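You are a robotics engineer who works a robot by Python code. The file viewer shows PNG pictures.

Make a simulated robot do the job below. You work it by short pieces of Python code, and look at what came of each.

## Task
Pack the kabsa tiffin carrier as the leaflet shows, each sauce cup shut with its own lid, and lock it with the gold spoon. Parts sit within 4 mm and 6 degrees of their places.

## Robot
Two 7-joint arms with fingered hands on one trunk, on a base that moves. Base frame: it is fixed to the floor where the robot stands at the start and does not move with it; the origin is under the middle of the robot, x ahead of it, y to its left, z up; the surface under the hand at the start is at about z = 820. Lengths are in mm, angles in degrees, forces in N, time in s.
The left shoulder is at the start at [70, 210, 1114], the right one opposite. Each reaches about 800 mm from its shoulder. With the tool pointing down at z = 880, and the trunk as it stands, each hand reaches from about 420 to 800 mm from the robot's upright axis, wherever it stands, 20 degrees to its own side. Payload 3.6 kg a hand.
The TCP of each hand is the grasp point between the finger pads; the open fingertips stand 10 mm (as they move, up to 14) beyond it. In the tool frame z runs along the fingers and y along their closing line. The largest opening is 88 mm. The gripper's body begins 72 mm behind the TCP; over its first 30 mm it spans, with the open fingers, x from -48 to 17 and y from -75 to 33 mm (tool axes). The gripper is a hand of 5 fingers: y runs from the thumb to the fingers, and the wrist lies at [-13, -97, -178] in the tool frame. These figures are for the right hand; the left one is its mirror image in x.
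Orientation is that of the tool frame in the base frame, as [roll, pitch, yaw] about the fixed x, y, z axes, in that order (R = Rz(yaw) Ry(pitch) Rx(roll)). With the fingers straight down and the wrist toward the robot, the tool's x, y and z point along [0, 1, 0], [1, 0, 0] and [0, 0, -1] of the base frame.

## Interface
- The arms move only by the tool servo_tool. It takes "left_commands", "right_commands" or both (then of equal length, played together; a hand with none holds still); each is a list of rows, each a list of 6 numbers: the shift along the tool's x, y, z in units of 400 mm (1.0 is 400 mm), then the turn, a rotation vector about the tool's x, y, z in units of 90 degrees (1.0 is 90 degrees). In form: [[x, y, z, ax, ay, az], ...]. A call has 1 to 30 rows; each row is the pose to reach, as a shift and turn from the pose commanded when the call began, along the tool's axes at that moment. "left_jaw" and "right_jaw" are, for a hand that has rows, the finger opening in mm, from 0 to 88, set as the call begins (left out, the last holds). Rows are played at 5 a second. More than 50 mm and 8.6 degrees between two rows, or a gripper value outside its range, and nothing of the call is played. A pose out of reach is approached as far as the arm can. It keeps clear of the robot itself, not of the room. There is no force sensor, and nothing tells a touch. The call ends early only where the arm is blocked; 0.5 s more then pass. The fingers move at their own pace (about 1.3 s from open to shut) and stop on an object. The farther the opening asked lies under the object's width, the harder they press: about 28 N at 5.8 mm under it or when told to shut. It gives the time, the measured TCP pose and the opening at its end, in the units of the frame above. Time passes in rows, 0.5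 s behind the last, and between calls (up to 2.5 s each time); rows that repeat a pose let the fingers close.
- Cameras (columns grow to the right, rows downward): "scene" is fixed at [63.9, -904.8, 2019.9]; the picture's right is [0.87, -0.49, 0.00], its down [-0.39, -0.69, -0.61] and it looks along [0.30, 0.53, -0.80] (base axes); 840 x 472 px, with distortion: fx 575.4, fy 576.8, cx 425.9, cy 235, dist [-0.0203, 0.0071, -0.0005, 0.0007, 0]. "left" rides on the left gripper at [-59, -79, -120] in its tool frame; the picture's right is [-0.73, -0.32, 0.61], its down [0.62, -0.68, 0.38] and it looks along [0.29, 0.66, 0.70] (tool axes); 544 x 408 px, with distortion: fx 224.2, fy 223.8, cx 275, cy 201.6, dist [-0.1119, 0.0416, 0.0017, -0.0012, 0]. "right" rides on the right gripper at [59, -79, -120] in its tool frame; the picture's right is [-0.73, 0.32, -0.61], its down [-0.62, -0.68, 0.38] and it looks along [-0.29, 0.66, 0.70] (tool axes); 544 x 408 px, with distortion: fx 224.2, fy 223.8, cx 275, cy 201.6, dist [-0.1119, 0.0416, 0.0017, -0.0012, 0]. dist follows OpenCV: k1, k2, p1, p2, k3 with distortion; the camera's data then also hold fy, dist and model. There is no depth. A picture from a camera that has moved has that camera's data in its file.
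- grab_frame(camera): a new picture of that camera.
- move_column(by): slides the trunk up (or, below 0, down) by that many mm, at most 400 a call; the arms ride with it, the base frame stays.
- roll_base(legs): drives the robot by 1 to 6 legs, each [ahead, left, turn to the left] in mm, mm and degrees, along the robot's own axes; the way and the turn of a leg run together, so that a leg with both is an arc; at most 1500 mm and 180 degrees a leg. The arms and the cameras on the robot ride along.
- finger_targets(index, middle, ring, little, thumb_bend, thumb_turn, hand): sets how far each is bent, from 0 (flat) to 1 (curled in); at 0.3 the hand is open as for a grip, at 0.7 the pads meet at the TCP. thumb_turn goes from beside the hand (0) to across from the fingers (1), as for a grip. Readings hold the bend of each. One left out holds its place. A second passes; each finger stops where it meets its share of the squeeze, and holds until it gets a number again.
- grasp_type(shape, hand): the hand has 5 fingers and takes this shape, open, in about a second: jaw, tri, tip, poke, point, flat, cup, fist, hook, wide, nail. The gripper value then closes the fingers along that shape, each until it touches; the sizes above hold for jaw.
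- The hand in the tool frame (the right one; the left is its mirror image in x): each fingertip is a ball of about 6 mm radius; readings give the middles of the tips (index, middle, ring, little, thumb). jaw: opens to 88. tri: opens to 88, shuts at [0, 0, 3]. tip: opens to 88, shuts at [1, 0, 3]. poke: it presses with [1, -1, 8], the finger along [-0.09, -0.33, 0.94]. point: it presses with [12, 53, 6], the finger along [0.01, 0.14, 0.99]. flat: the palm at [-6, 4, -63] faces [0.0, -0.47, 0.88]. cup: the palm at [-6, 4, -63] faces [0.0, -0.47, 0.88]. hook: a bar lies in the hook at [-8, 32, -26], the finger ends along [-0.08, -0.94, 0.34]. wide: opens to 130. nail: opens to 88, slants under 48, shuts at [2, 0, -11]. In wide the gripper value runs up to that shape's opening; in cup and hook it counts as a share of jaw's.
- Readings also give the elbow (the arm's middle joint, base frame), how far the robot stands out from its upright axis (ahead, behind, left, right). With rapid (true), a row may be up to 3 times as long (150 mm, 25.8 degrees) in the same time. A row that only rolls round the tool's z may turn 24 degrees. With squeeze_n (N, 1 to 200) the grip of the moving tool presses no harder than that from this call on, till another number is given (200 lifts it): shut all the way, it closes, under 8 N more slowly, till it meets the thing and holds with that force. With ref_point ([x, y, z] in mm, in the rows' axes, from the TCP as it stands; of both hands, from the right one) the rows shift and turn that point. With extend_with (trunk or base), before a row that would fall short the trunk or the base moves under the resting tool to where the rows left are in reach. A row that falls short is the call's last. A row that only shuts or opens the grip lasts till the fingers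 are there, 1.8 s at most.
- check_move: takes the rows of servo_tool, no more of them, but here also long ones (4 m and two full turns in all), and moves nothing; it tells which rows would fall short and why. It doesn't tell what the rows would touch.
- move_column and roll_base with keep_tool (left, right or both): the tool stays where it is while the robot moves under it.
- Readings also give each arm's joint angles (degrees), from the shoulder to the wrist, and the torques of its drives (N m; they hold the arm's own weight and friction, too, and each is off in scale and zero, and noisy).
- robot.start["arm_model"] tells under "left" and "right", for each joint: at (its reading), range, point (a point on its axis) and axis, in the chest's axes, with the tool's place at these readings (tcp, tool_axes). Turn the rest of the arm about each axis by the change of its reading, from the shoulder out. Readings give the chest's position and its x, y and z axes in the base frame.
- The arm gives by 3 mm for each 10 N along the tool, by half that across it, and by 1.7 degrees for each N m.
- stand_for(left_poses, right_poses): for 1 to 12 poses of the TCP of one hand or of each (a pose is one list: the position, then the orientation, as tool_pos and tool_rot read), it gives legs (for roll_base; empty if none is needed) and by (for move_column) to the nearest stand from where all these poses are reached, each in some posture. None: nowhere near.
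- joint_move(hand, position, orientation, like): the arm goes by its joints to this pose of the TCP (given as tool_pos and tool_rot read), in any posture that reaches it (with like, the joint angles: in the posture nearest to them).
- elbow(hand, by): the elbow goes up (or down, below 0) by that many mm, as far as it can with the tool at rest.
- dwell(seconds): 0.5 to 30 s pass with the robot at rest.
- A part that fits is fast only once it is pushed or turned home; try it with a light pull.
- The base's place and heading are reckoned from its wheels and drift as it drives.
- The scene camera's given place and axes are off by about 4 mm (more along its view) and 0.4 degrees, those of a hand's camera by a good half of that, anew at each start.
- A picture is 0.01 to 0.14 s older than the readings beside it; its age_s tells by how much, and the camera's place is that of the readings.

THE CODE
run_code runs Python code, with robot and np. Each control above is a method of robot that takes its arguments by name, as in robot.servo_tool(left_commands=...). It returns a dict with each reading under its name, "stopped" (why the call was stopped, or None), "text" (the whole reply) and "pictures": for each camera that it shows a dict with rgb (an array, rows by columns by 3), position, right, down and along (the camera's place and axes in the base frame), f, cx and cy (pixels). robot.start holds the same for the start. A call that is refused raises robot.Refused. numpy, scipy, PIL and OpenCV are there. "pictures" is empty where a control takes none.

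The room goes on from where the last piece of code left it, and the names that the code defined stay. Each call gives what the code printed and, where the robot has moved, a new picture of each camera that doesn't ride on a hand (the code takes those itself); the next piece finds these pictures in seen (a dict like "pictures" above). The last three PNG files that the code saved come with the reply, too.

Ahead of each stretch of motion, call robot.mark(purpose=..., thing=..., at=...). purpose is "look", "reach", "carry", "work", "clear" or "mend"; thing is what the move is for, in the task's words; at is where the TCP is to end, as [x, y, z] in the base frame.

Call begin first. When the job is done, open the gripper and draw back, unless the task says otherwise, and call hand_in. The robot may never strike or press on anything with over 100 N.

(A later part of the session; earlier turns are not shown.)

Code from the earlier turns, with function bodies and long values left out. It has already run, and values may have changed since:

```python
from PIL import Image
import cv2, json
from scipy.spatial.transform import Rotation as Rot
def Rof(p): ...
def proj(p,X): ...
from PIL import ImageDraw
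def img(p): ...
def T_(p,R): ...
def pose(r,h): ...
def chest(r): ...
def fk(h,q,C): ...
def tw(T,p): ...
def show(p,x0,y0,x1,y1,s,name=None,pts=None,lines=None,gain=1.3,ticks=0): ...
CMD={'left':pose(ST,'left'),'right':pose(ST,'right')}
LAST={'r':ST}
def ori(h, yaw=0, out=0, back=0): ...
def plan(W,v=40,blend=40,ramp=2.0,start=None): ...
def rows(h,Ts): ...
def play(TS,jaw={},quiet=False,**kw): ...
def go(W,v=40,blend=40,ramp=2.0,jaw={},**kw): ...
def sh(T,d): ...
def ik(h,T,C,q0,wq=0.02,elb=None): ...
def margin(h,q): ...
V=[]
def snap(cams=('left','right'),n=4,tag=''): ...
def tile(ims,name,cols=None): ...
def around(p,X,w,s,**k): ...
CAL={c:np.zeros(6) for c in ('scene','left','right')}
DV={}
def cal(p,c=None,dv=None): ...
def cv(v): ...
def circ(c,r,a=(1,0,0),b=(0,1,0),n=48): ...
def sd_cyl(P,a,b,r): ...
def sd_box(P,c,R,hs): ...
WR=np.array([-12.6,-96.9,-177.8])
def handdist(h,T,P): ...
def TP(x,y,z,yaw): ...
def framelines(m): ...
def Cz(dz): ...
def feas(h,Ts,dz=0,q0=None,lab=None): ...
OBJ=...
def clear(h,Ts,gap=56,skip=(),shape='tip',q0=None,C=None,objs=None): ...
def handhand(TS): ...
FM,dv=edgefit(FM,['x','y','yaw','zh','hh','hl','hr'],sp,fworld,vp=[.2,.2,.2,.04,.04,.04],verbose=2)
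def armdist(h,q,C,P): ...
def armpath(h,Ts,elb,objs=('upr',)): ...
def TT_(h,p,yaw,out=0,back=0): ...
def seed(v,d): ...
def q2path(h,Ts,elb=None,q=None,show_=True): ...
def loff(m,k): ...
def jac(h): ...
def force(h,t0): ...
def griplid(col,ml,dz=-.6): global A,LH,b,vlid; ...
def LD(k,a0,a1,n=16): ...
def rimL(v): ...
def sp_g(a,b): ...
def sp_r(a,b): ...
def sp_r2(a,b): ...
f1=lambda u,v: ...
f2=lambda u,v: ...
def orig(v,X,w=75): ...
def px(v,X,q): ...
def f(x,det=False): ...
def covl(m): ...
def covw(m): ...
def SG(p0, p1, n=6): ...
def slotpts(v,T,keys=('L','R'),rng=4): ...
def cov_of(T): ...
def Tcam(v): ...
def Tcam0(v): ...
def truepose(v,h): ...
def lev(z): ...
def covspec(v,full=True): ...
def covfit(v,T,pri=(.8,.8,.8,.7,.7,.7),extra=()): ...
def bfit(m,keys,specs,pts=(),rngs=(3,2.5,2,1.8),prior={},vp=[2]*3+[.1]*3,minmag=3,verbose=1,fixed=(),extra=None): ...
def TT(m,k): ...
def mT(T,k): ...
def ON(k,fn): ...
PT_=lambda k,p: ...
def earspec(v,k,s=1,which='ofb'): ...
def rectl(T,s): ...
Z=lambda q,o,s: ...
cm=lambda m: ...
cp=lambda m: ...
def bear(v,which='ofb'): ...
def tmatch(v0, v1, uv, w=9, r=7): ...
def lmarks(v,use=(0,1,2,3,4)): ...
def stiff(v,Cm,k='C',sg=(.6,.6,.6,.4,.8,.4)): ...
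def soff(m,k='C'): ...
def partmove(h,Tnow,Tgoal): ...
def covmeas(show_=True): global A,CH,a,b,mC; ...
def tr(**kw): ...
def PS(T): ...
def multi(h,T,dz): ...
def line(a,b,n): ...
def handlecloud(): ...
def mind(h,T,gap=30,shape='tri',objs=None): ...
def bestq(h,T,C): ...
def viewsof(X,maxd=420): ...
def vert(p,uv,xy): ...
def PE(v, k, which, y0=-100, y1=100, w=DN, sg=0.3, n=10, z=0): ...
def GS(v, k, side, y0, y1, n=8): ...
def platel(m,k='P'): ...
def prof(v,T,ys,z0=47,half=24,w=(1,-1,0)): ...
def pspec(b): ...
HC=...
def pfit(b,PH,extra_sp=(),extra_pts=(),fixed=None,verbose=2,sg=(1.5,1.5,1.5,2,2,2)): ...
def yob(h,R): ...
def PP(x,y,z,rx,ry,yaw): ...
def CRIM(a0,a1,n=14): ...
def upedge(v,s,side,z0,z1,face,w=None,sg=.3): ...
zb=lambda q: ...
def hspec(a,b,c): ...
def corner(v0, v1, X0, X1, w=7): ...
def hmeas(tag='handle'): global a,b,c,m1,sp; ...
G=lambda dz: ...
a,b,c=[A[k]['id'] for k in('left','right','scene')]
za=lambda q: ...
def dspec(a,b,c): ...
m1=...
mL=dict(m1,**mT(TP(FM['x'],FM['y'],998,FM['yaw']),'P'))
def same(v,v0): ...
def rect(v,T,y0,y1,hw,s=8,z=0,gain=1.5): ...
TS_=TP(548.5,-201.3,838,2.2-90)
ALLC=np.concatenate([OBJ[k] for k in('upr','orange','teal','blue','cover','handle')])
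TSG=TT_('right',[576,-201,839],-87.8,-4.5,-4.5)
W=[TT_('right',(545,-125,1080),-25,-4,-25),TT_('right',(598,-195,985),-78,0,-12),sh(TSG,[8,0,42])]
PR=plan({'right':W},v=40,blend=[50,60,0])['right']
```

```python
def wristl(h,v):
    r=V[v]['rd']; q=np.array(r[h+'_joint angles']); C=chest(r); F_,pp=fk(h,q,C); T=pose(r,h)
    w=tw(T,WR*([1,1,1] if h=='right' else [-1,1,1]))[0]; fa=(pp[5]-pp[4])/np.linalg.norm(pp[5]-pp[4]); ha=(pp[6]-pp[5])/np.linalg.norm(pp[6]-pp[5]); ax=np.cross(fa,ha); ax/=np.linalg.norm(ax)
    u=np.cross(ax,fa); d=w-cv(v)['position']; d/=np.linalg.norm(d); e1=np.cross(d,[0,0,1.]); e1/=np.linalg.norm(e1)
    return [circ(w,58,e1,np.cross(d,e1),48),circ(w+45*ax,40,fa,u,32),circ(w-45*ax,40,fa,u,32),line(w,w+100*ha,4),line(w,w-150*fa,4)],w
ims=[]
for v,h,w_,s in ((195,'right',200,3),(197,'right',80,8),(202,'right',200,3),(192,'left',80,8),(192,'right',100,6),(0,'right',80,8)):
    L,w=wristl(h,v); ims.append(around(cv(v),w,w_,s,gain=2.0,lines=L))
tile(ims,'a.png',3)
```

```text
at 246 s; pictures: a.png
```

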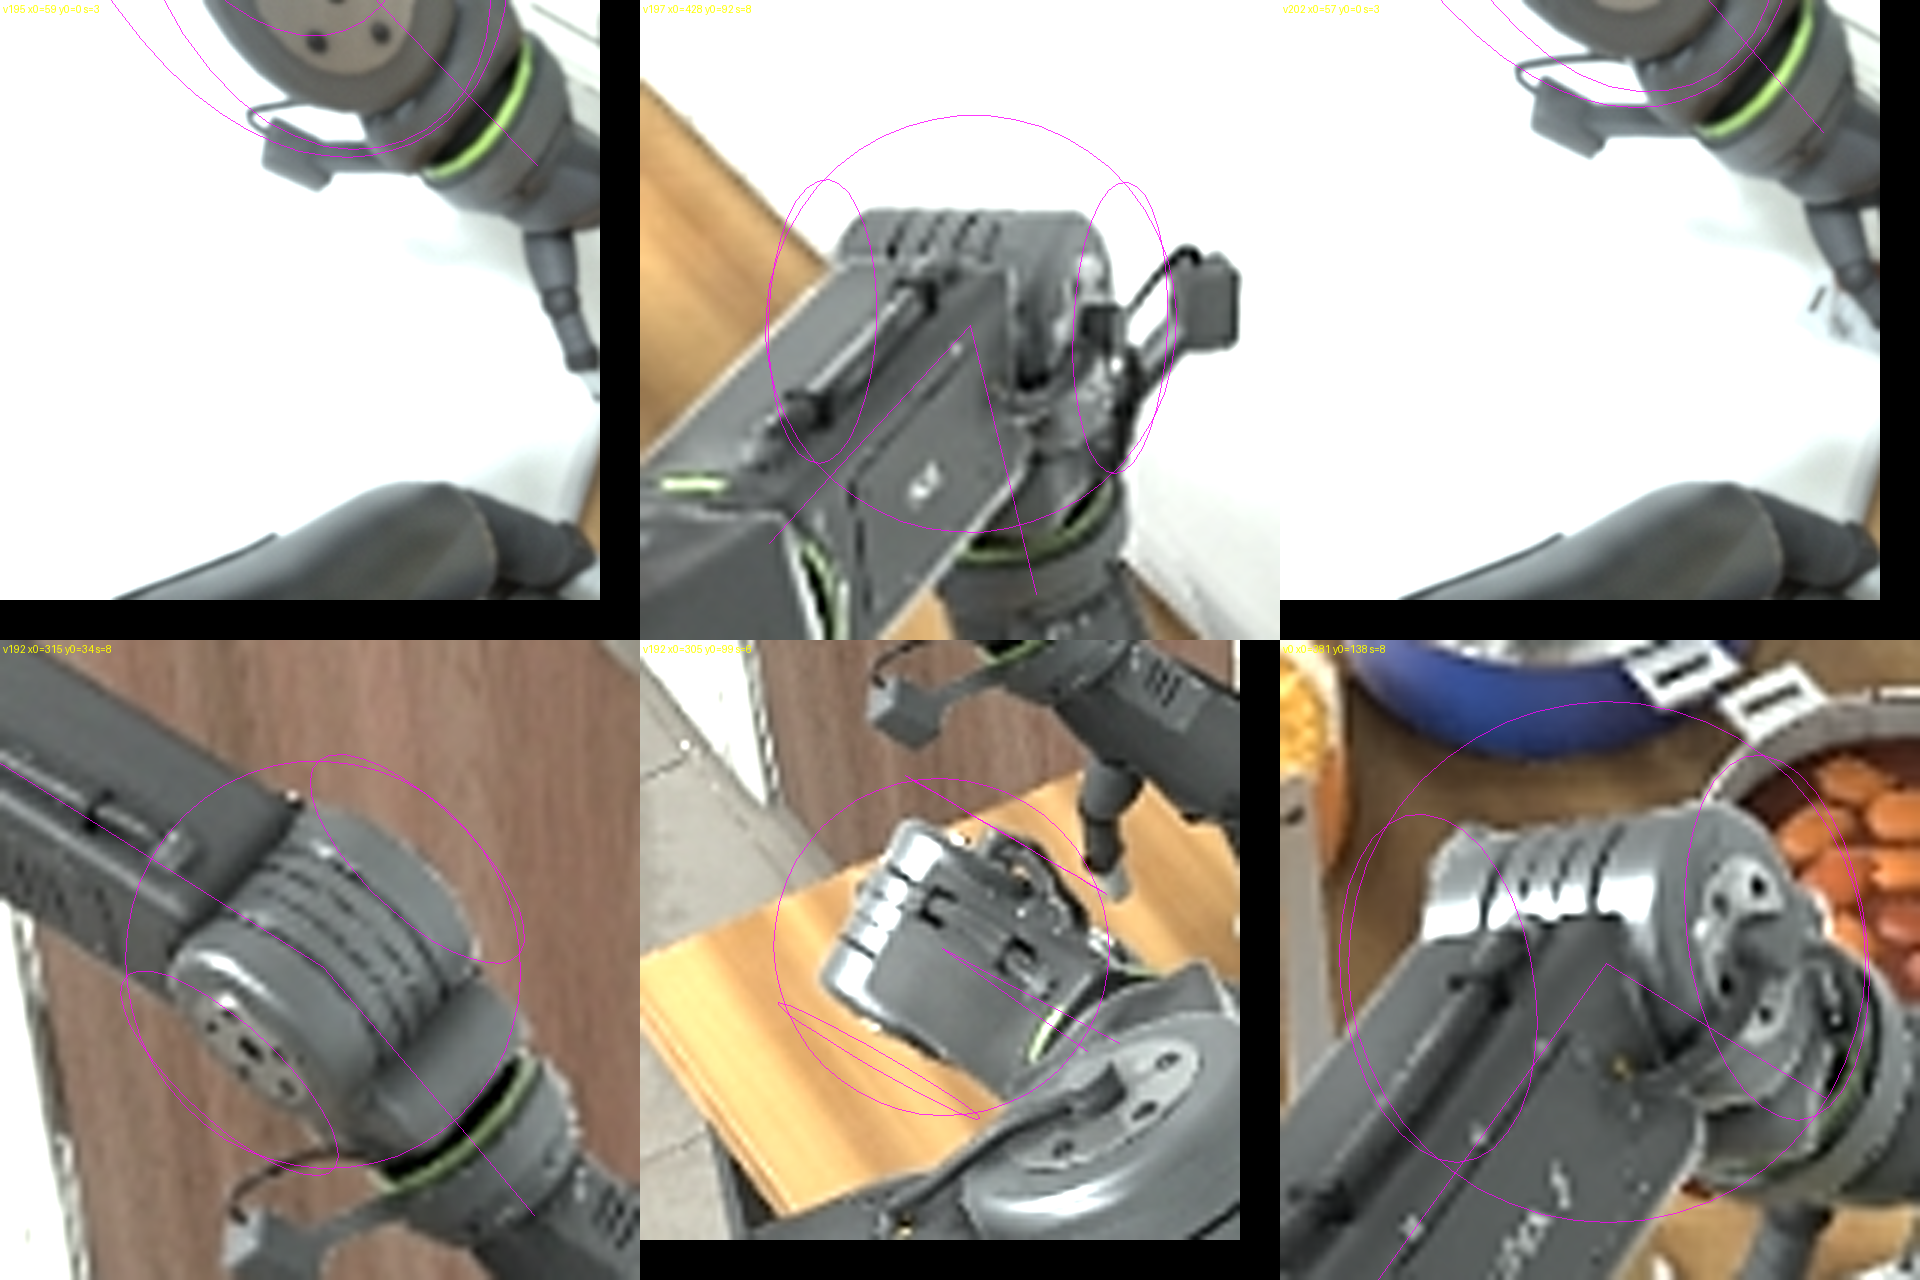

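```python
cov_rim=np.concatenate([circ([461.6,-68.7,z],79,n=180) for z in(950,960,972,978)])
CARR=np.concatenate([cov_rim,ALLC])
def wristd(h,T,q,C,P=None):
    P=CARR if P is None else P
    F_,pp=fk(h,q,C); w=tw(T,WR*([1,1,1] if h=='right' else [-1,1,1]))[0]
    fa=(pp[5]-pp[4])/np.linalg.norm(pp[5]-pp[4]); ha=(pp[6]-pp[5])/np.linalg.norm(pp[6]-pp[5]); ax=np.cross(fa,ha); ax/=np.linalg.norm(ax); u=np.cross(ax,fa)
    d1=sd_cyl(P,w-35*ax,w+35*ax,33).min(); d2=sd_box(P,w-110*fa,np.array([fa,ax,u]).T,np.array([95,36,36])).min(); d3=sd_cyl(P,w+25*ha,w+80*ha,36).min()
    return round(d1),round(d2),round(d3)
C149=chest(LAST['r'])
for x,yaw,back,out in ((575,-88,0,0),(575,-91,0,0),(575,-91,-2,0),(575,-91,-3,1),(578,-91,-2,0),(575,-91,-4,0)):
    T=TT_('right',[x,-201,839],yaw,out,back); q=bestq('right',T,C149); q2_,e=ik('right',T,C149,np.array([86,4,-147,51,103,-69,134.]),wq=.002); q3_,e=ik('right',T,C149,np.array([78,10,-125,51,80,-80,134.]),wq=.002)
    print(x,yaw,back,out,f'm{margin("right",q):.0f}',np.round(q).astype(int).tolist(),wristd('right',T,q,C149),wristd('right',T,q2_,C149),wristd('right',T,q3_,C149),{k:round(v) for k,v in handdist('right',T,CARR).items()})
```

```text
575 -88 0 0 m6 [83, 8, -137, 56, 86, -75, 143] (1, 13, 0) (1, 16, 0) (1, 9, 0) {'wrist': -12, 'flange': 0, 'palm': 16, 'cam': 77}
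575 -91 0 0 m5 [82, 7, -137, 53, 89, -76, 144] (4, 13, 3) (4, 15, 3) (4, 9, 3) {'wrist': -9, 'flange': 2, 'palm': 17, 'cam': 82}
575 -91 -2 0 m7 [83, 8, -136, 55, 89, -74, 144] (7, 16, 6) (7, 19, 6) (7, 12, 6) {'wrist': -5, 'flange': 5, 'palm': 20, 'cam': 84}
575 -91 -3 1 m8 [83, 10, -135, 57, 87, -73, 145] (7, 16, 6) (7, 21, 6) (7, 11, 6) {'wrist': -5, 'flange': 5, 'palm': 20, 'cam': 82}
578 -91 -2 0 m7 [83, 8, -136, 53, 89, -74, 143] (10, 16, 9) (10, 19, 9) (10, 13, 9) {'wrist': -4, 'flange': 8, 'palm': 22, 'cam': 86}
575 -91 -4 0 m8 [83, 10, -135, 56, 88, -73, 143] (11, 18, 10) (11, 23, 10) (11, 13, 10) {'wrist': -2, 'flange': 9, 'palm': 22, 'cam': 85}
at 246 s; pictures: none, as the robot has not moved
```

```python
TSG=TT_('right',[579,-201,839],-90.5,0,-2)
W=[TT_('right',(545,-122,1085),-25,-4,-25),TT_('right',(598,-195,985),-78,2,-10),sh(TSG,[5,0,36])]
PR=plan({'right':W},v=40,blend=[50,60,0])['right']; print(len(PR))
clear('right',PR+[TSG],34,shape='tri'); armpath('right',PR+[TSG],1185,('upr','cover','handle'))
q=np.array(LAST['r']['right_joint angles']); o=[]
for T in PR[-7:]+[TSG]: q=bestq('right',T,C149); o.append((round(margin('right',q)),wristd('right',T,q,C149)))
print(o)
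t=robot.check_move(right_commands=rows('right',PR+[TSG]))['text']; print(t[:60]); assert t.startswith('every row')
robot.mark(purpose='reach',thing='gold spoon',at=[float(x) for x in TSG[:3,3]])
r=play({'right':PR},jaw={'right':32})
print(r['right_elbow'],r['right_fingertips'],wristd('right',pose(r,'right'),np.array(r['right_joint angles']),chest(r)))
A=snap(('right','left','scene'),tag='over spoon'); a,b,c=[A[k]['id'] for k in('left','right','scene')]; same(a,211); same(c,212); seed(b,[1.5,2,0])
show(cv(b),0,0,544,408,2,'r.png',gain=1.3); show(cv(a),0,0,544,408,2,'l.png',gain=1.3);
```

```text
19
right 13:index/handle 18:thumb/handle 22:thumb/handle . . . . . . . . . . . . . . . . -2:wrist/cover
right 1185 167 171 177 182 186 190 189 182 171 160 150 140 131 122 109 86 60 43 38 11
[(11, (128, 133, 102)), (10, (120, 124, 98)), (9, (107, 110, 92)), (8, (86, 86, 77)), (7, (66, 64, 50)), (6, (49, 51, 30)), (5, (39, 47, 26)), (7, (10, 16, 9))]
every row is in reach
right fingertips at the last pose, as 
t 250.6 stopped None chest [4.5, 0.2, 1265.5]
  right [ 582.2 -203.2  874.5] err [-1.8 -2.2 -0.5] [-0.2, -0.1, -0.3] gap 32.9 q [88.0, 10.0, -136.0, 60.0, 89.0, -77.0, 144.0]
[374.7, -245.5, 1233.5] [[7.4, 21.9, 3.4], [-7.5, 22.0, 3.3], [-21.1, -6.5, -46.4], [-30.0, -7.1, -51.9], [0.3, -22.9, 2.4]] (38, 46, 25)
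at 251 s; pictures: scene, r.png, l.png
```

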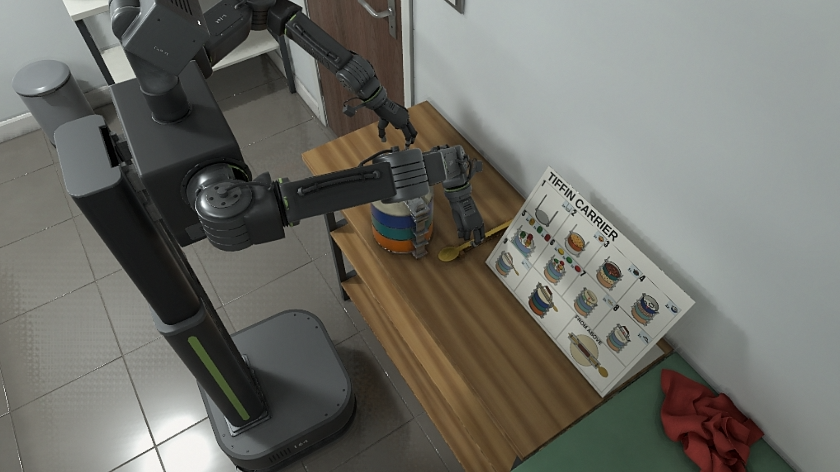

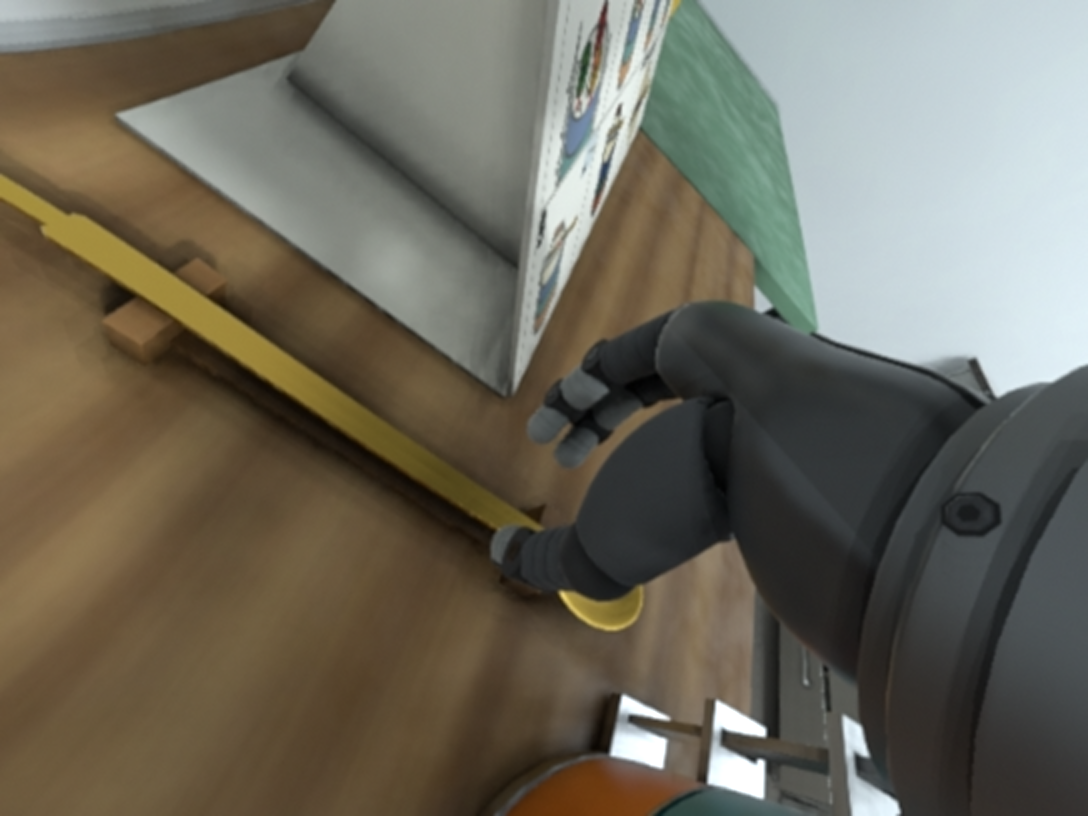

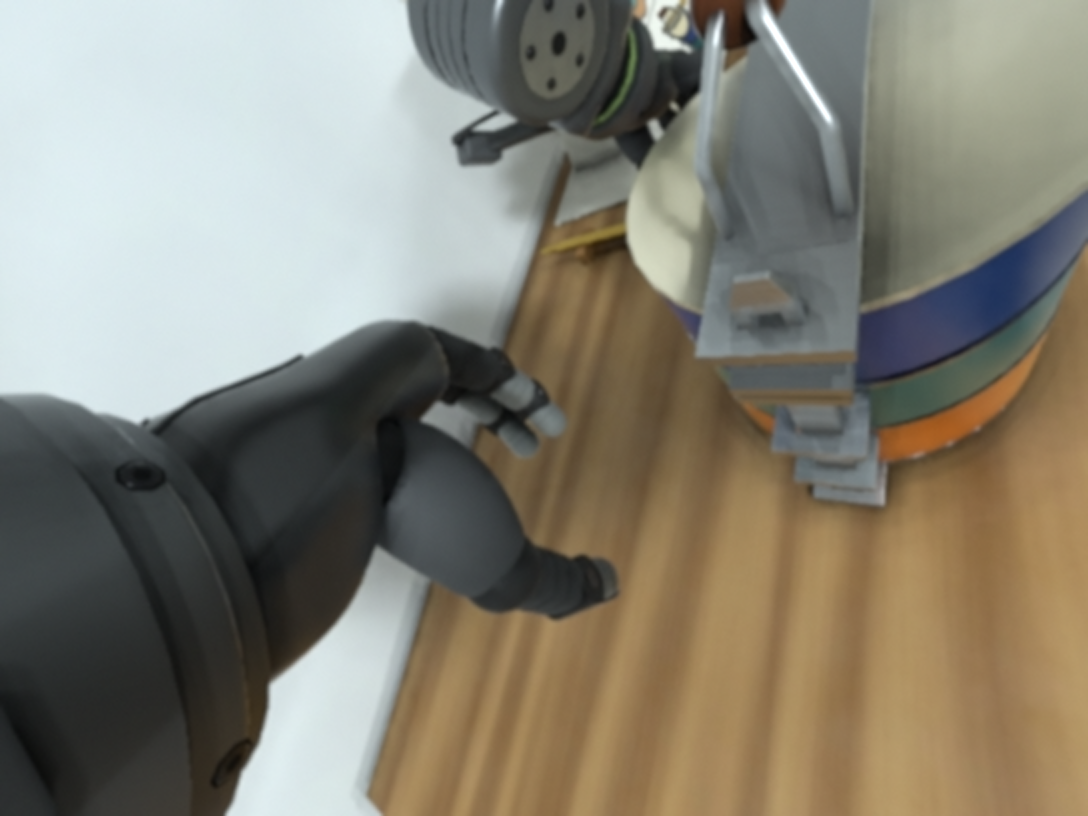

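```python
print(a,b,c)
tile([show(cv(b),0,80,130,190,7,gain=1.6),show(cv(b),220,220,350,330,7,gain=2.2)],'a.png')
tile([show(cv(198),190,105,310,190,8,gain=1.6),show(cv(221),430,225,500,275,13,gain=1.5)],'b.png')
tile([show(cv(180),60,0,190,100,7,gain=1.6),show(cv(182),60,30,190,130,7,gain=1.6)],'c.png')
```

```text
223 222 224
at 251 s; pictures: a.png, b.png, c.png
```

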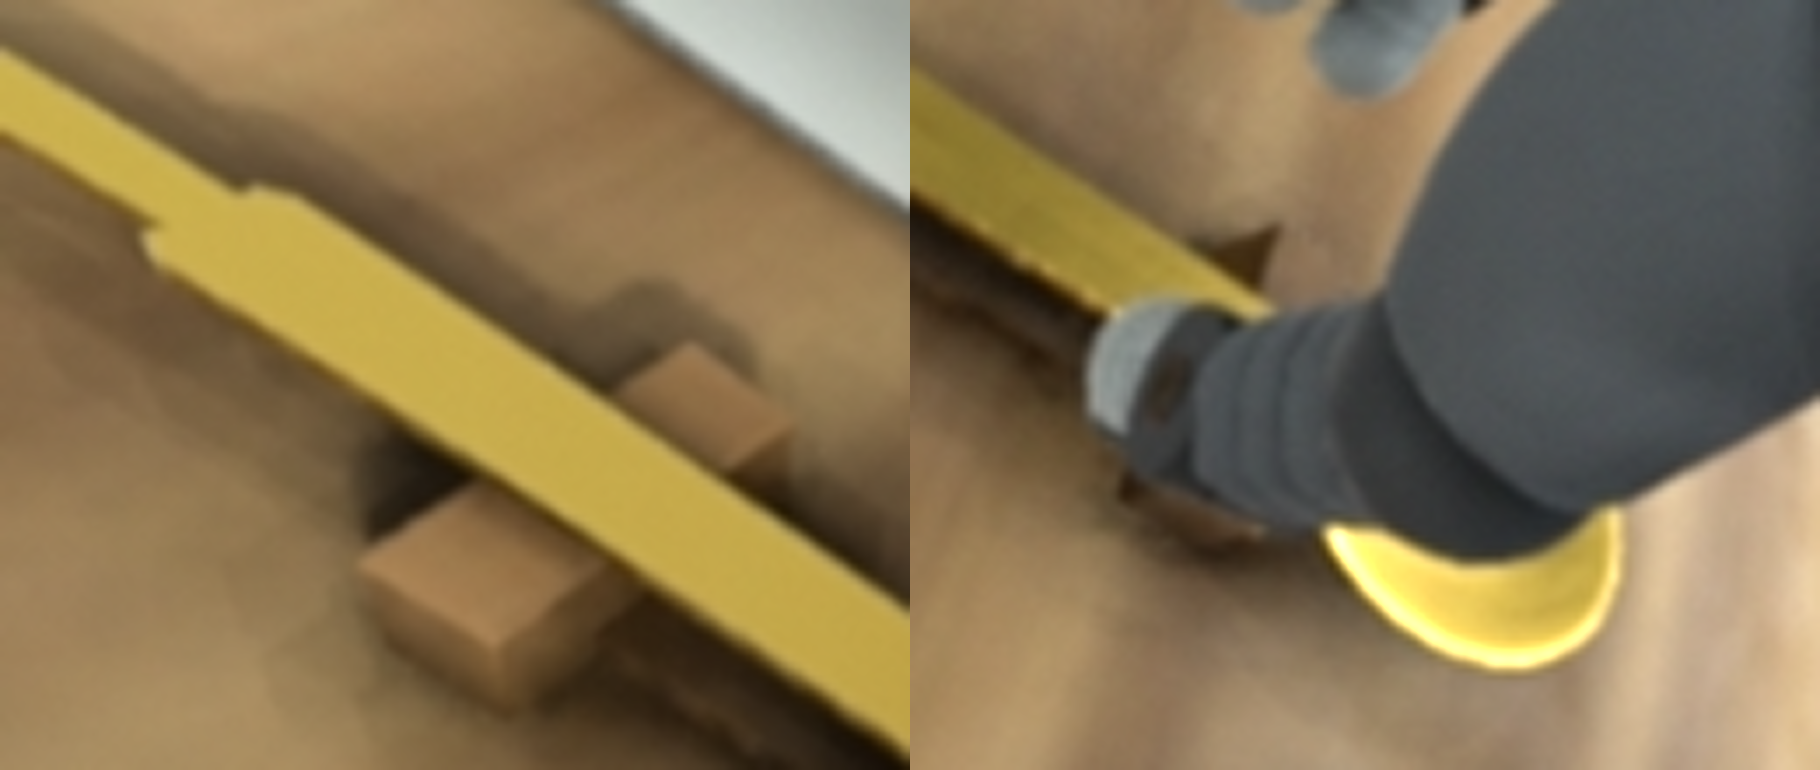

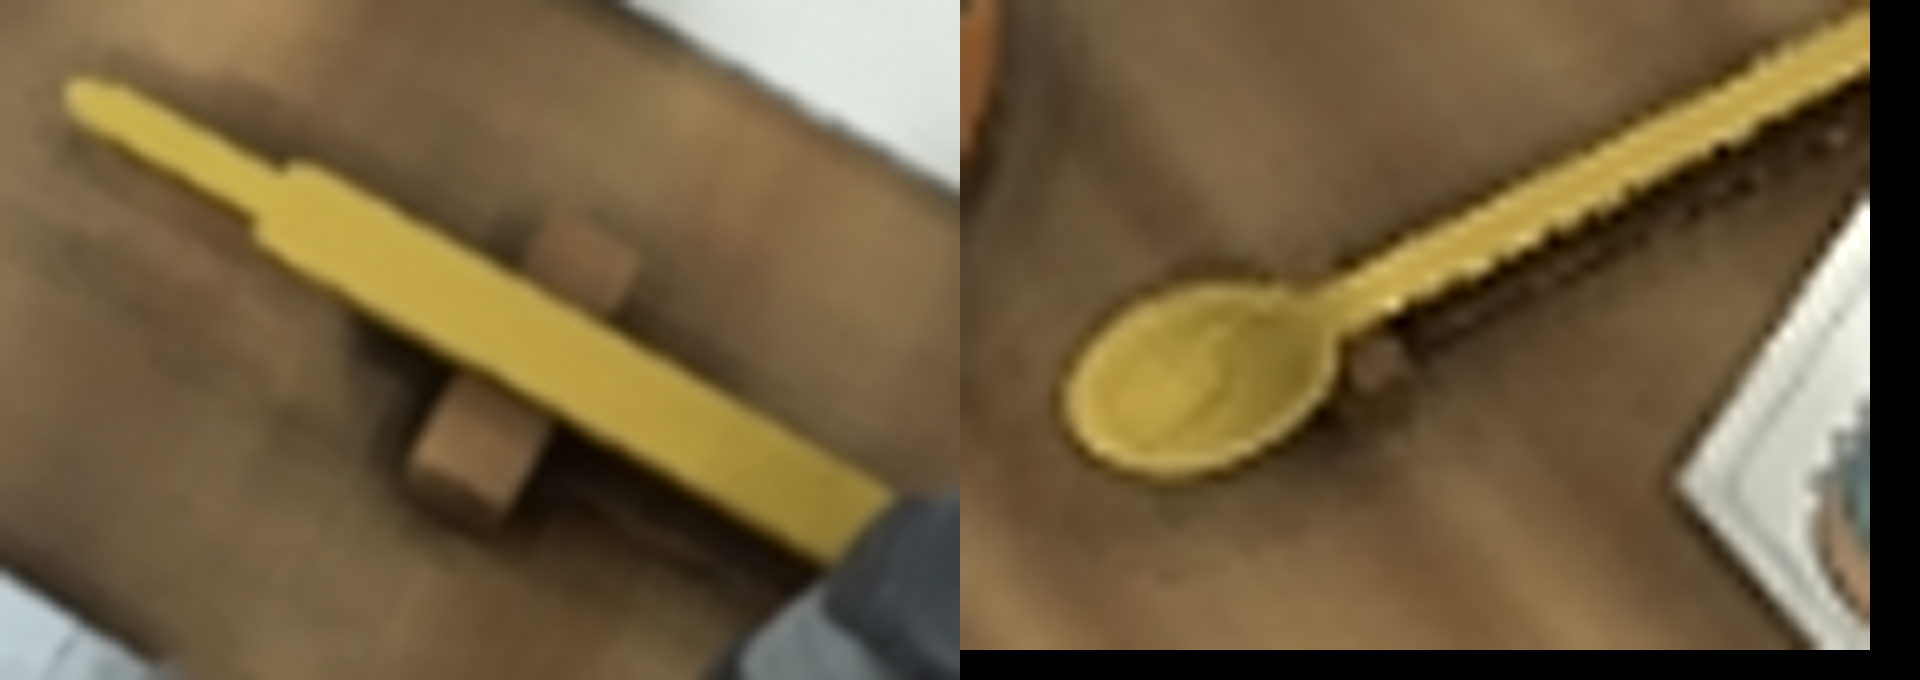

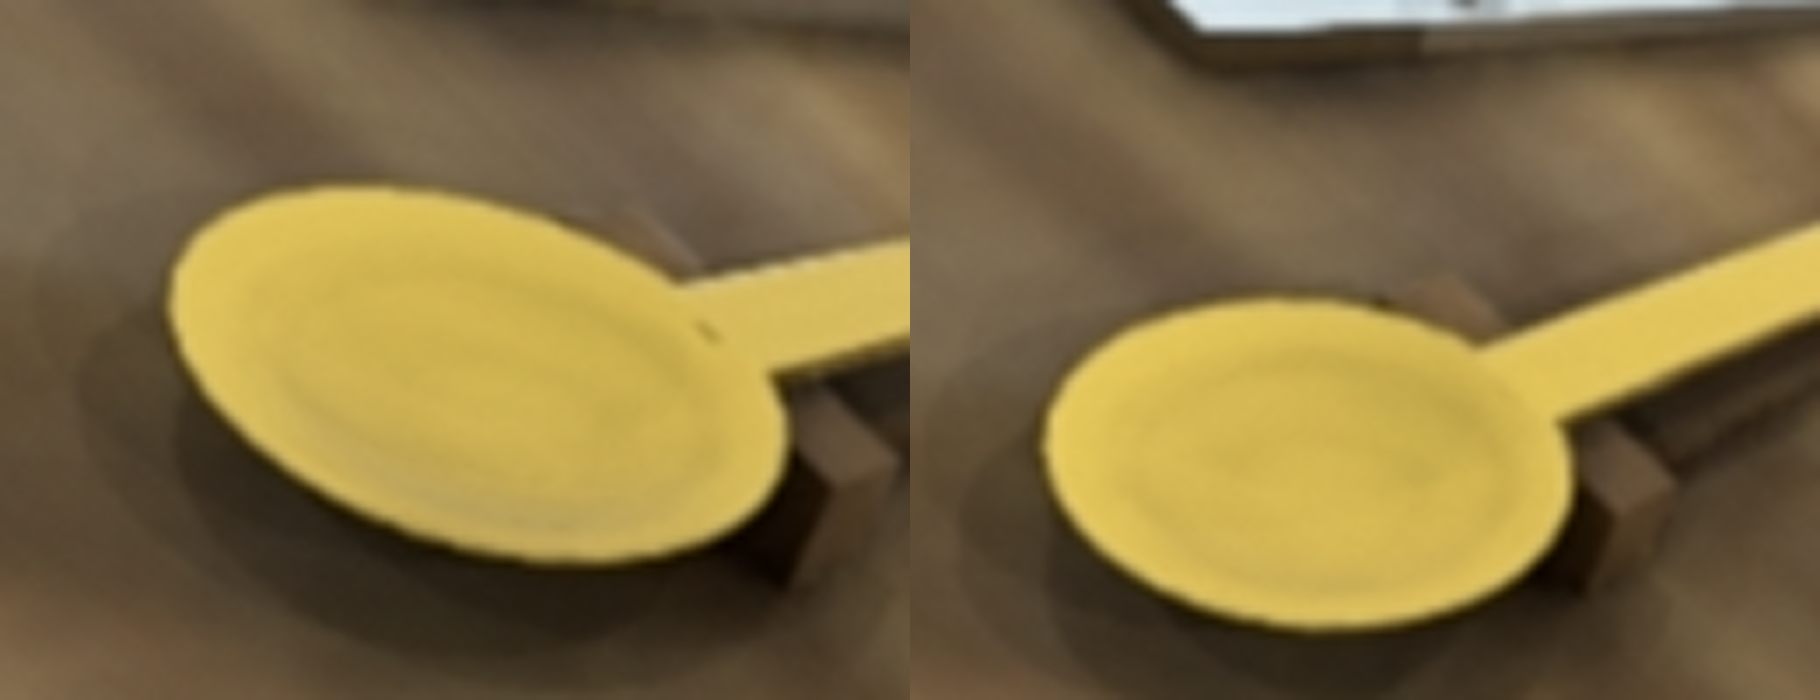

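```python
YD=(1,1,0,-1)
mS=dict(sw=6.,tw=3.,ys=199.3,ye=224.3,yb=-26.,ba=27.5,bb=20.5,zb=0.,st=3.2,f0=160.,f1=172.,n0=-2.,n1=10.,rw=18.,rx=0.,zt_=819.7,lx=596.,ly=-262.,kx=770.,ky=-250.,**mT(TP(548.5,-200.6,838,-87.8),'S'))
def SE(v,side,y0,y1,k='sw',n=10,w=YD,sg=.25):
    ya,yb_=(y0,y1) if side>0 else (y1,y0)
    return (v,ON('S',SG(lambda m:[side*m[k],ya,0],lambda m:[side*m[k],yb_,0],n)),w,sg)
def SB(v,a0,a1,n=14,w=YD,sg=.25):
    def f(m):
        t=np.radians(np.linspace(a0,a1,n)); X=np.c_[m['bb']*np.cos(t),m['yb']+m['ba']*np.sin(t),np.full(n,m['zb'])]; Tn=np.c_[-m['bb']*np.sin(t),m['ba']*np.cos(t),0*t]
        return X,Tn/np.linalg.norm(Tn,axis=1,keepdims=True)
    return (v,ON('S',f),w,sg)
def spoonl(m,k='S',rests=False):
    T=TT(m,k); s,t=m['sw'],m['tw']; th=np.radians(np.linspace(0,360,60))
    half=[[s,y,0] for y in np.linspace(0,m['ys']-2.5,14)]+[[s-1,m['ys'],0],[t,m['ys'],0],[t,m['ye']-5,0],[1.3,m['ye'],0]]
    L=[np.array(half+[[-x,y,z] for x,y,z in half[::-1]]),np.c_[m['bb']*np.cos(th),m['yb']+m['ba']*np.sin(th),np.full(60,m['zb'])]]
    if rests:
        for y0,y1 in((m['f0'],m['f1']),(m['n0'],m['n1'])): L.append([[m['rx']+i*m['rw'],y,-m['st']] for i,y in((-1,y0),(1,y0),(1,y1),(-1,y1),(-1,y0))])
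    return [tw(T,l) for l in L]
RC=lambda sx,ky,top=True:PT_('S',lambda m:[m['rx']+sx*m['rw'],m[ky],-m['st'] if top else m['zt_']-m['Sz']])
SH_=lambda sx:PT_('S',lambda m:[sx*m['tw'],m['ys'],0])
z1=lambda q:Z(q,(0,80),7); z2=lambda q:Z((q[0]-910,q[1]),(220,220),7); z3=lambda q:Z(q,(190,105),8); z4=lambda q:Z(q,(95,2),8); z5=lambda q:Z(q,(81,43),8); z6=lambda q:Z(q,(190,120),11)
pts=[(222,RC(-1,'f1'),z1((356,568)),.4),(222,RC(-1,'f0'),z1((495,647)),.4),(222,RC(1,'f1'),z1((692,340)),.4),(222,RC(1,'f0'),z1((794,421)),.4),(222,RC(-1,'f0',0),z1((512,716)),.7),(222,SH_(-1),z1((165,225)),.4),(222,SH_(1),z1((240,195)),.4),(222,RC(1,'n1'),z2((1283,222)),.6),
     (198,RC(-1,'f1'),z3((407,462)),.4),(198,RC(-1,'f0'),z3((503,516)),.4),(198,RC(1,'f1'),z3((562,208)),.5),(198,RC(1,'f0'),z3((643,260)),.5),(198,SH_(-1),z3((258,216)),.4),(198,SH_(1),z3((284,176)),.4),(198,PT_('S',lambda m:[0,m['ye'],0]),z3((66,86)),.4),
     (196,RC(-1,'f1'),z6((503,603)),.4),(196,RC(-1,'f0'),z6((610,675)),.4),(196,RC(1,'f1'),z6((672,328)),.5),(196,RC(1,'f0'),z6((772,385)),.5),(196,PT_('S',lambda m:[0,m['ye'],0]),z6((115,195)),.6),
     (180,RC(1,'n0',0),z4((620,660)),.6),(180,RC(1,'n0'),z4((672,540)),.4),(180,RC(1,'n1'),z4((748,512)),.4),(180,RC(-1,'n1'),z4((447,222)),.7),
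     (182,RC(1,'n0',0),z5((605,578)),.6),(182,RC(1,'n0'),z5((640,482)),.4),(182,RC(1,'n1'),z5((708,450)),.4),(182,RC(-1,'n1'),z5((450,208)),.7)]
for v in (180,182): seed(v,[0,0,0])
sp=[SE(222,1,20,190,n=24),SE(222,-1,30,190,n=24),SE(222,1,203,212,'tw',5),SE(222,-1,203,212,'tw',5),SB(222,195,275),
    SE(198,1,130,192),SE(198,-1,130,192),SE(198,1,202,217,'tw',6),SE(198,-1,202,217,'tw',6),SE(196,1,130,192),SE(196,-1,130,192),
    SB(180,110,430,30),SB(182,110,430,30),SE(180,1,8,190,n=20),SE(180,-1,12,190,n=20),SE(182,1,8,190,n=20),SE(182,-1,12,190,n=20),
    SB(221,115,425,24),SE(221,1,15,150,n=20),SE(221,-1,15,150,n=20),SE(223,1,120,190,w=(1,1,-2,-1),sg=.4)]
SK=['Sx','Sy','Sz','Srx','Sry','Syaw']
keys=['Sx','Sy','Sz','Syaw','sw','tw','ye','yb','ba','bb','zb','st','f0','f1','n0','n1','rw','rx']
keep={v:DV[v].copy() for v in (196,198,221,223)}
mS=bfit(mS,keys,sp,pts,verbose=2,vp=[1.5]*3+[.07]*3,rngs=(4,3,2.5,2),prior={'zb':(0,1.5)})
tile([show(cv(222),0,80,340,330,3,gain=1.6,lines=spoonl(mS,rests=True)),show(cv(182),60,0,300,130,4,gain=1.6,lines=spoonl(mS,rests=True))],'a.png',1)
Tt=truepose(222,'right'); print('true-cmd',Tt[:3,3]-CMD['right'][:3,3],np.degrees(Rot.from_matrix(Tt[:3,:3]@CMD['right'][:3,:3].T).as_rotvec()))
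```

```text
{'Sx': '547.16~0.92', 'Sy': '-203.28~0.68', 'Sz': '837.88~0.48', 'Syaw': '-87.85~0.06', 'sw': '5.99~0.05', 'tw': '2.97~0.05', 'ye': '224.26~0.40', 'yb': '-26.36~1.04', 'ba': '28.08~0.23', 'bb': '20.05~0.14', 'zb': '0.10~0.23', 'st': '3.17~0.22', 'f0': '160.43~0.26', 'f1': '172.03~0.24', 'n0': '-1.13~1.11', 'n1': '10.34~1.00', 'rw': '17.85~0.11', 'rx': '-0.15~0.11'}
0:v222:24:0.15 1:v222:24:-0.13 2:v222:5:-0.02 3:v222:3:-0.02 4:v222:14:-0.01 5:v198:10:-0.03 6:v198:10:0.01 7:v198:6:-0.05 8:v198:6:0.02 9:v196:10:-0.08 10:v196:10:-0.03 11:v180:30:-0.02 12:v182:30:0.01 13:v180:20:0.11 14:v180:20:0.02 15:v182:20:-0.03 16:v182:20:-0.06 17:v221:24:-0.01 18:v221:20:-0.11 19:v221:20:-0.01 20:v223:10:0.10
p0:v222:[-0.1, -0.4] p1:v222:[-0.3, 0.4] p2:v222:[-0.1, 0.7] p3:v222:[0.6, -0.1] p4:v222:[-0.4, 1.0] p5:v222:[-0.2, 0.1] p6:v222:[0.1, 0.1] p7:v222:[-0.1, 0.4] p8:v198:[0.6, -0.3] p9:v198:[0.2, -0.7] p10:v198:[-0.9, 0.2] p11:v198:[-0.1, -0.0] p12:v198:[-0.0, 0.1] p13:v198:[0.0, -0.1] p14:v198:[0.1, -0.3] p15:v196:[0.3, 1.1] p16:v196:[0.1, -0.3] p17:v196:[-0.2, -0.4] p18:v196:[-0.2, -0.5] p19:v196:[0.0, -0.1] p20:v180:[-0.1, -0.4] p21:v180:[0.2, -0.0] p22:v180:[-0.2, 0.1] p23:v180:[0.3, -0.3] p24:v182:[-0.5, -0.3] p25:v182:[0.1, 0.4] p26:v182:[0.2, -0.1] p27:v182:[-0.2, -0.1]
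180 [-0.01, -0.01, 0.01] [-0.5  1.4  0.5]
182 [-0.02, -0.01, 0.0] [-1.   0.2 -0. ]
196 [0.01, -0.01, -0.01] [ 0.8  0.2 -0.1]
198 [0.0, -0.01, -0.0] [ 0.8 -1.1 -1.2]
221 [0.02, -0.02, -0.01] [-0.1  0.4  0.2]
222 [0.02, -0.01, -0.03] [-0.1 -0.1 -0.1]
223 [0.03, -0.01, -0.0] [ 0.  -1.   1.1]
true-cmd [ 0.3 -1.  -0.5] [-0.1 -0.1 -0.3]
at 251 s; pictures: a.png
```

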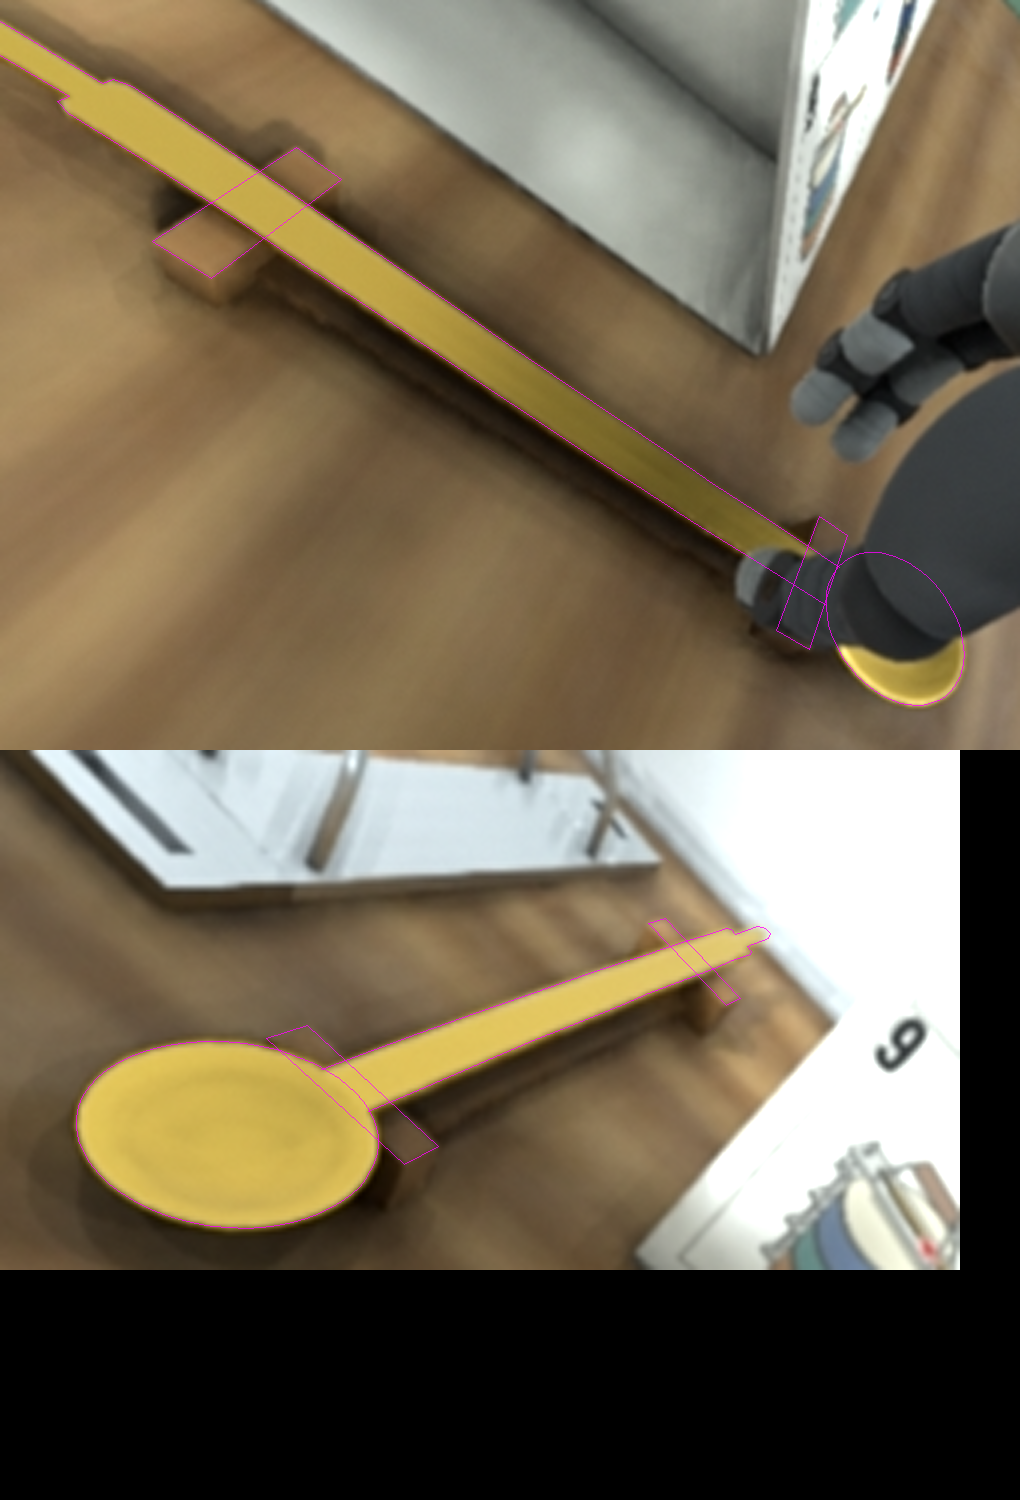

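```python
TS0=TT(mS,'S'); Gs=tw(TS0,[0,30,-1.6])[0]; R=ori('right',-89,0,-.7)
TSG=T_(Gs-R@np.array([0,-.4,2.9])-(Tt[:3,3]-CMD['right'][:3,3]),R); print(Gs,TSG[:3,3])
q=bestq('right',TSG,chest(LAST['r'])); print(np.round(q),wristd('right',sh(TSG,[0,1.5,0]),q,chest(LAST['r'])))
t=robot.check_move(right_commands=rows('right',[TSG]))['text']; assert t.startswith('every row'),t
tq0=np.array(LAST['r']['right_joint torques'])
robot.mark(purpose='reach',thing='gold spoon',at=[float(x) for x in TSG[:3,3]])
r=go({'right':[TSG]},v=11)
print(force('right',tq0),r['right_fingertips'])
A=snap(('right','left','scene'),tag='at spoon'); a,b,c=[A[k]['id'] for k in('left','right','scene')]; same(a,211); same(c,212); seed(b,[0,0,0])
show(cv(b),0,0,544,408,2,'r.png',gain=1.5,lines=spoonl(mS,rests=True)); show(cv(a),220,0,420,150,5,'l.png',gain=1.5);
```

```text
[ 577.1 -202.2  836.3] [ 576.9 -201.6  839.7]
[  82.    8. -136.   54.   87.  -75.  143.] (5, 14, 4)
t 252.1 stopped None chest [4.6, 0.2, 1265.5]
  right [ 576.2 -202.9  839.5] err [-0.7 -1.3 -0.2] [-0.2, -0.1, -0.0] gap 32.9 q [83.0, 8.0, -136.0, 56.0, 87.0, -75.0, 144.0]
(array([-0.2, -0.2, -0.3]), array([-0.2,  0.1, -0.3,  0.3, -0.1,  0.1,  0. ])) [[7.4, 21.9, 3.4], [-7.5, 22.0, 3.3], [-21.1, -6.5, -46.4], [-30.0, -7.1, -51.9], [0.3, -22.9, 2.4]]
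at 252 s; pictures: scene, r.png, l.png
```

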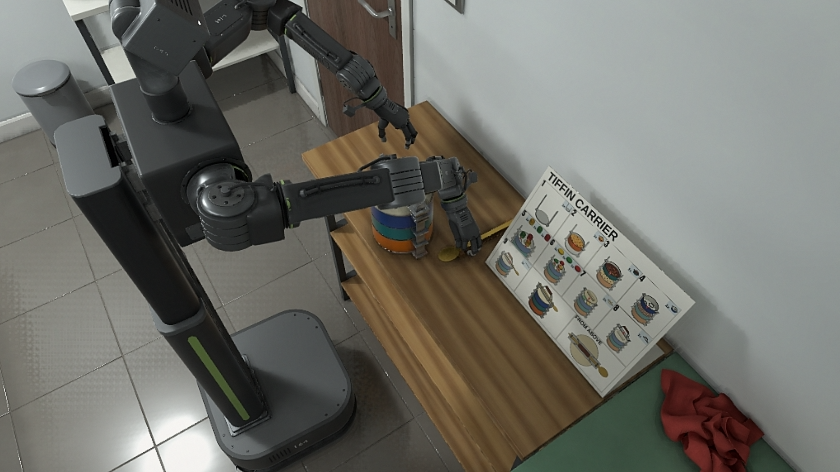

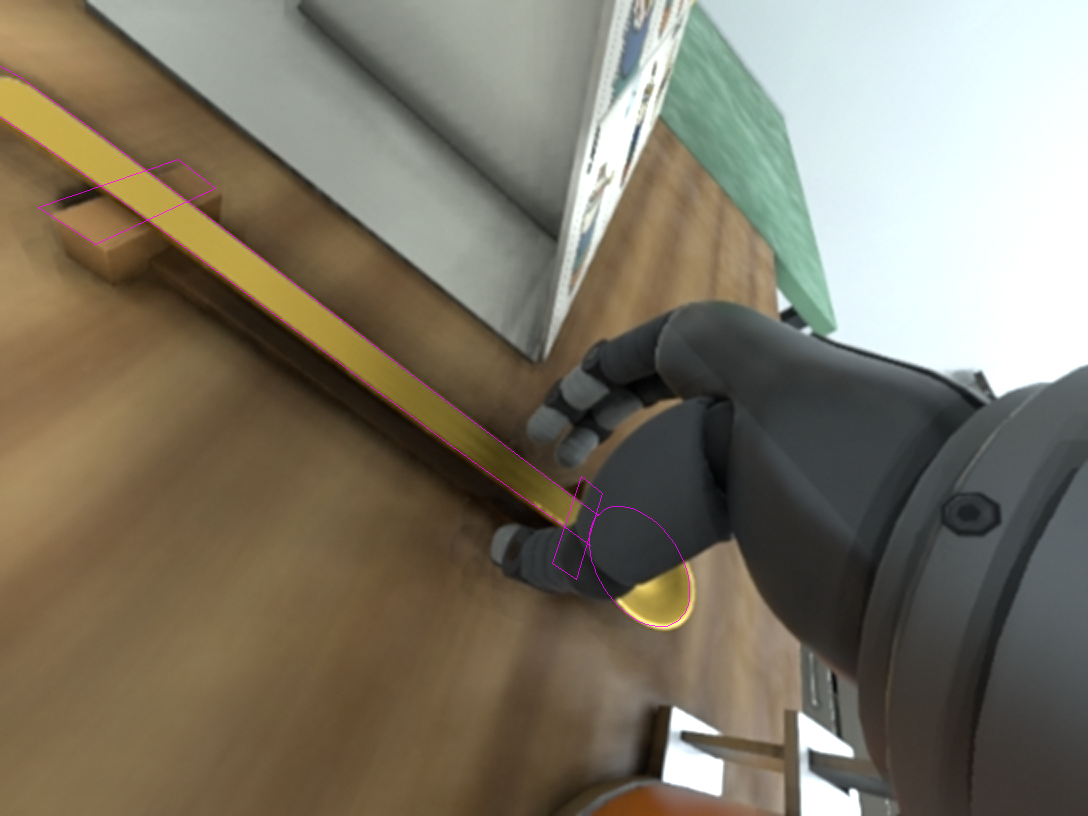

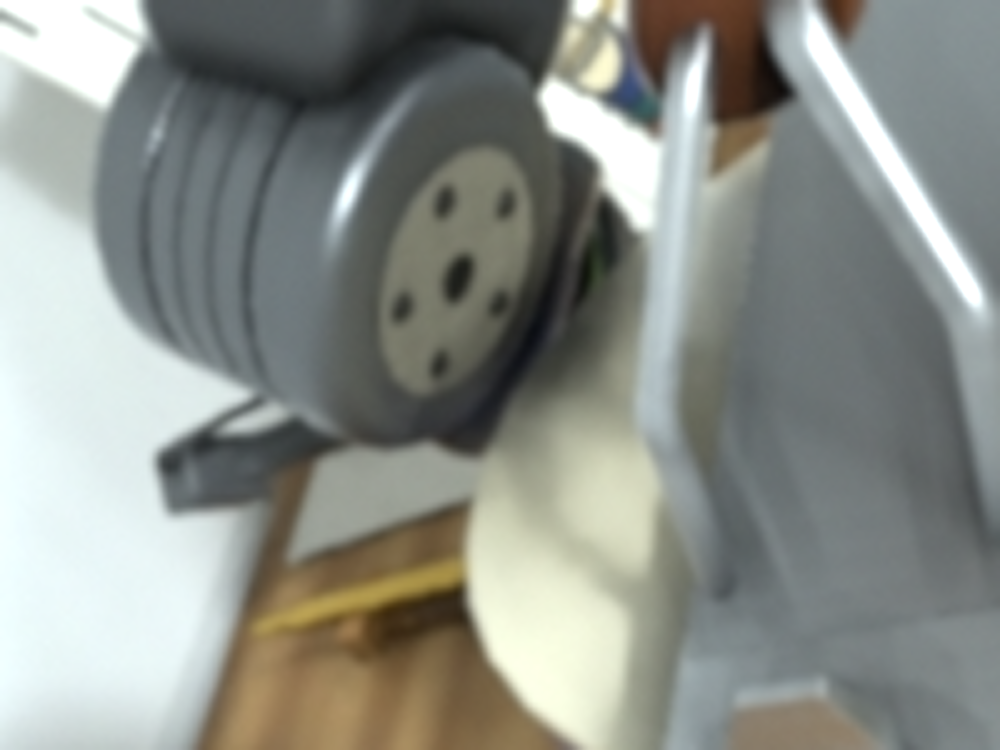

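```python
print(b)
tile([show(cv(b),0,25,130,150,7,gain=1.8),show(cv(b),230,195,360,320,7,gain=2.4)],'a.png')
```

```text
225
at 252 s; pictures: a.png
```

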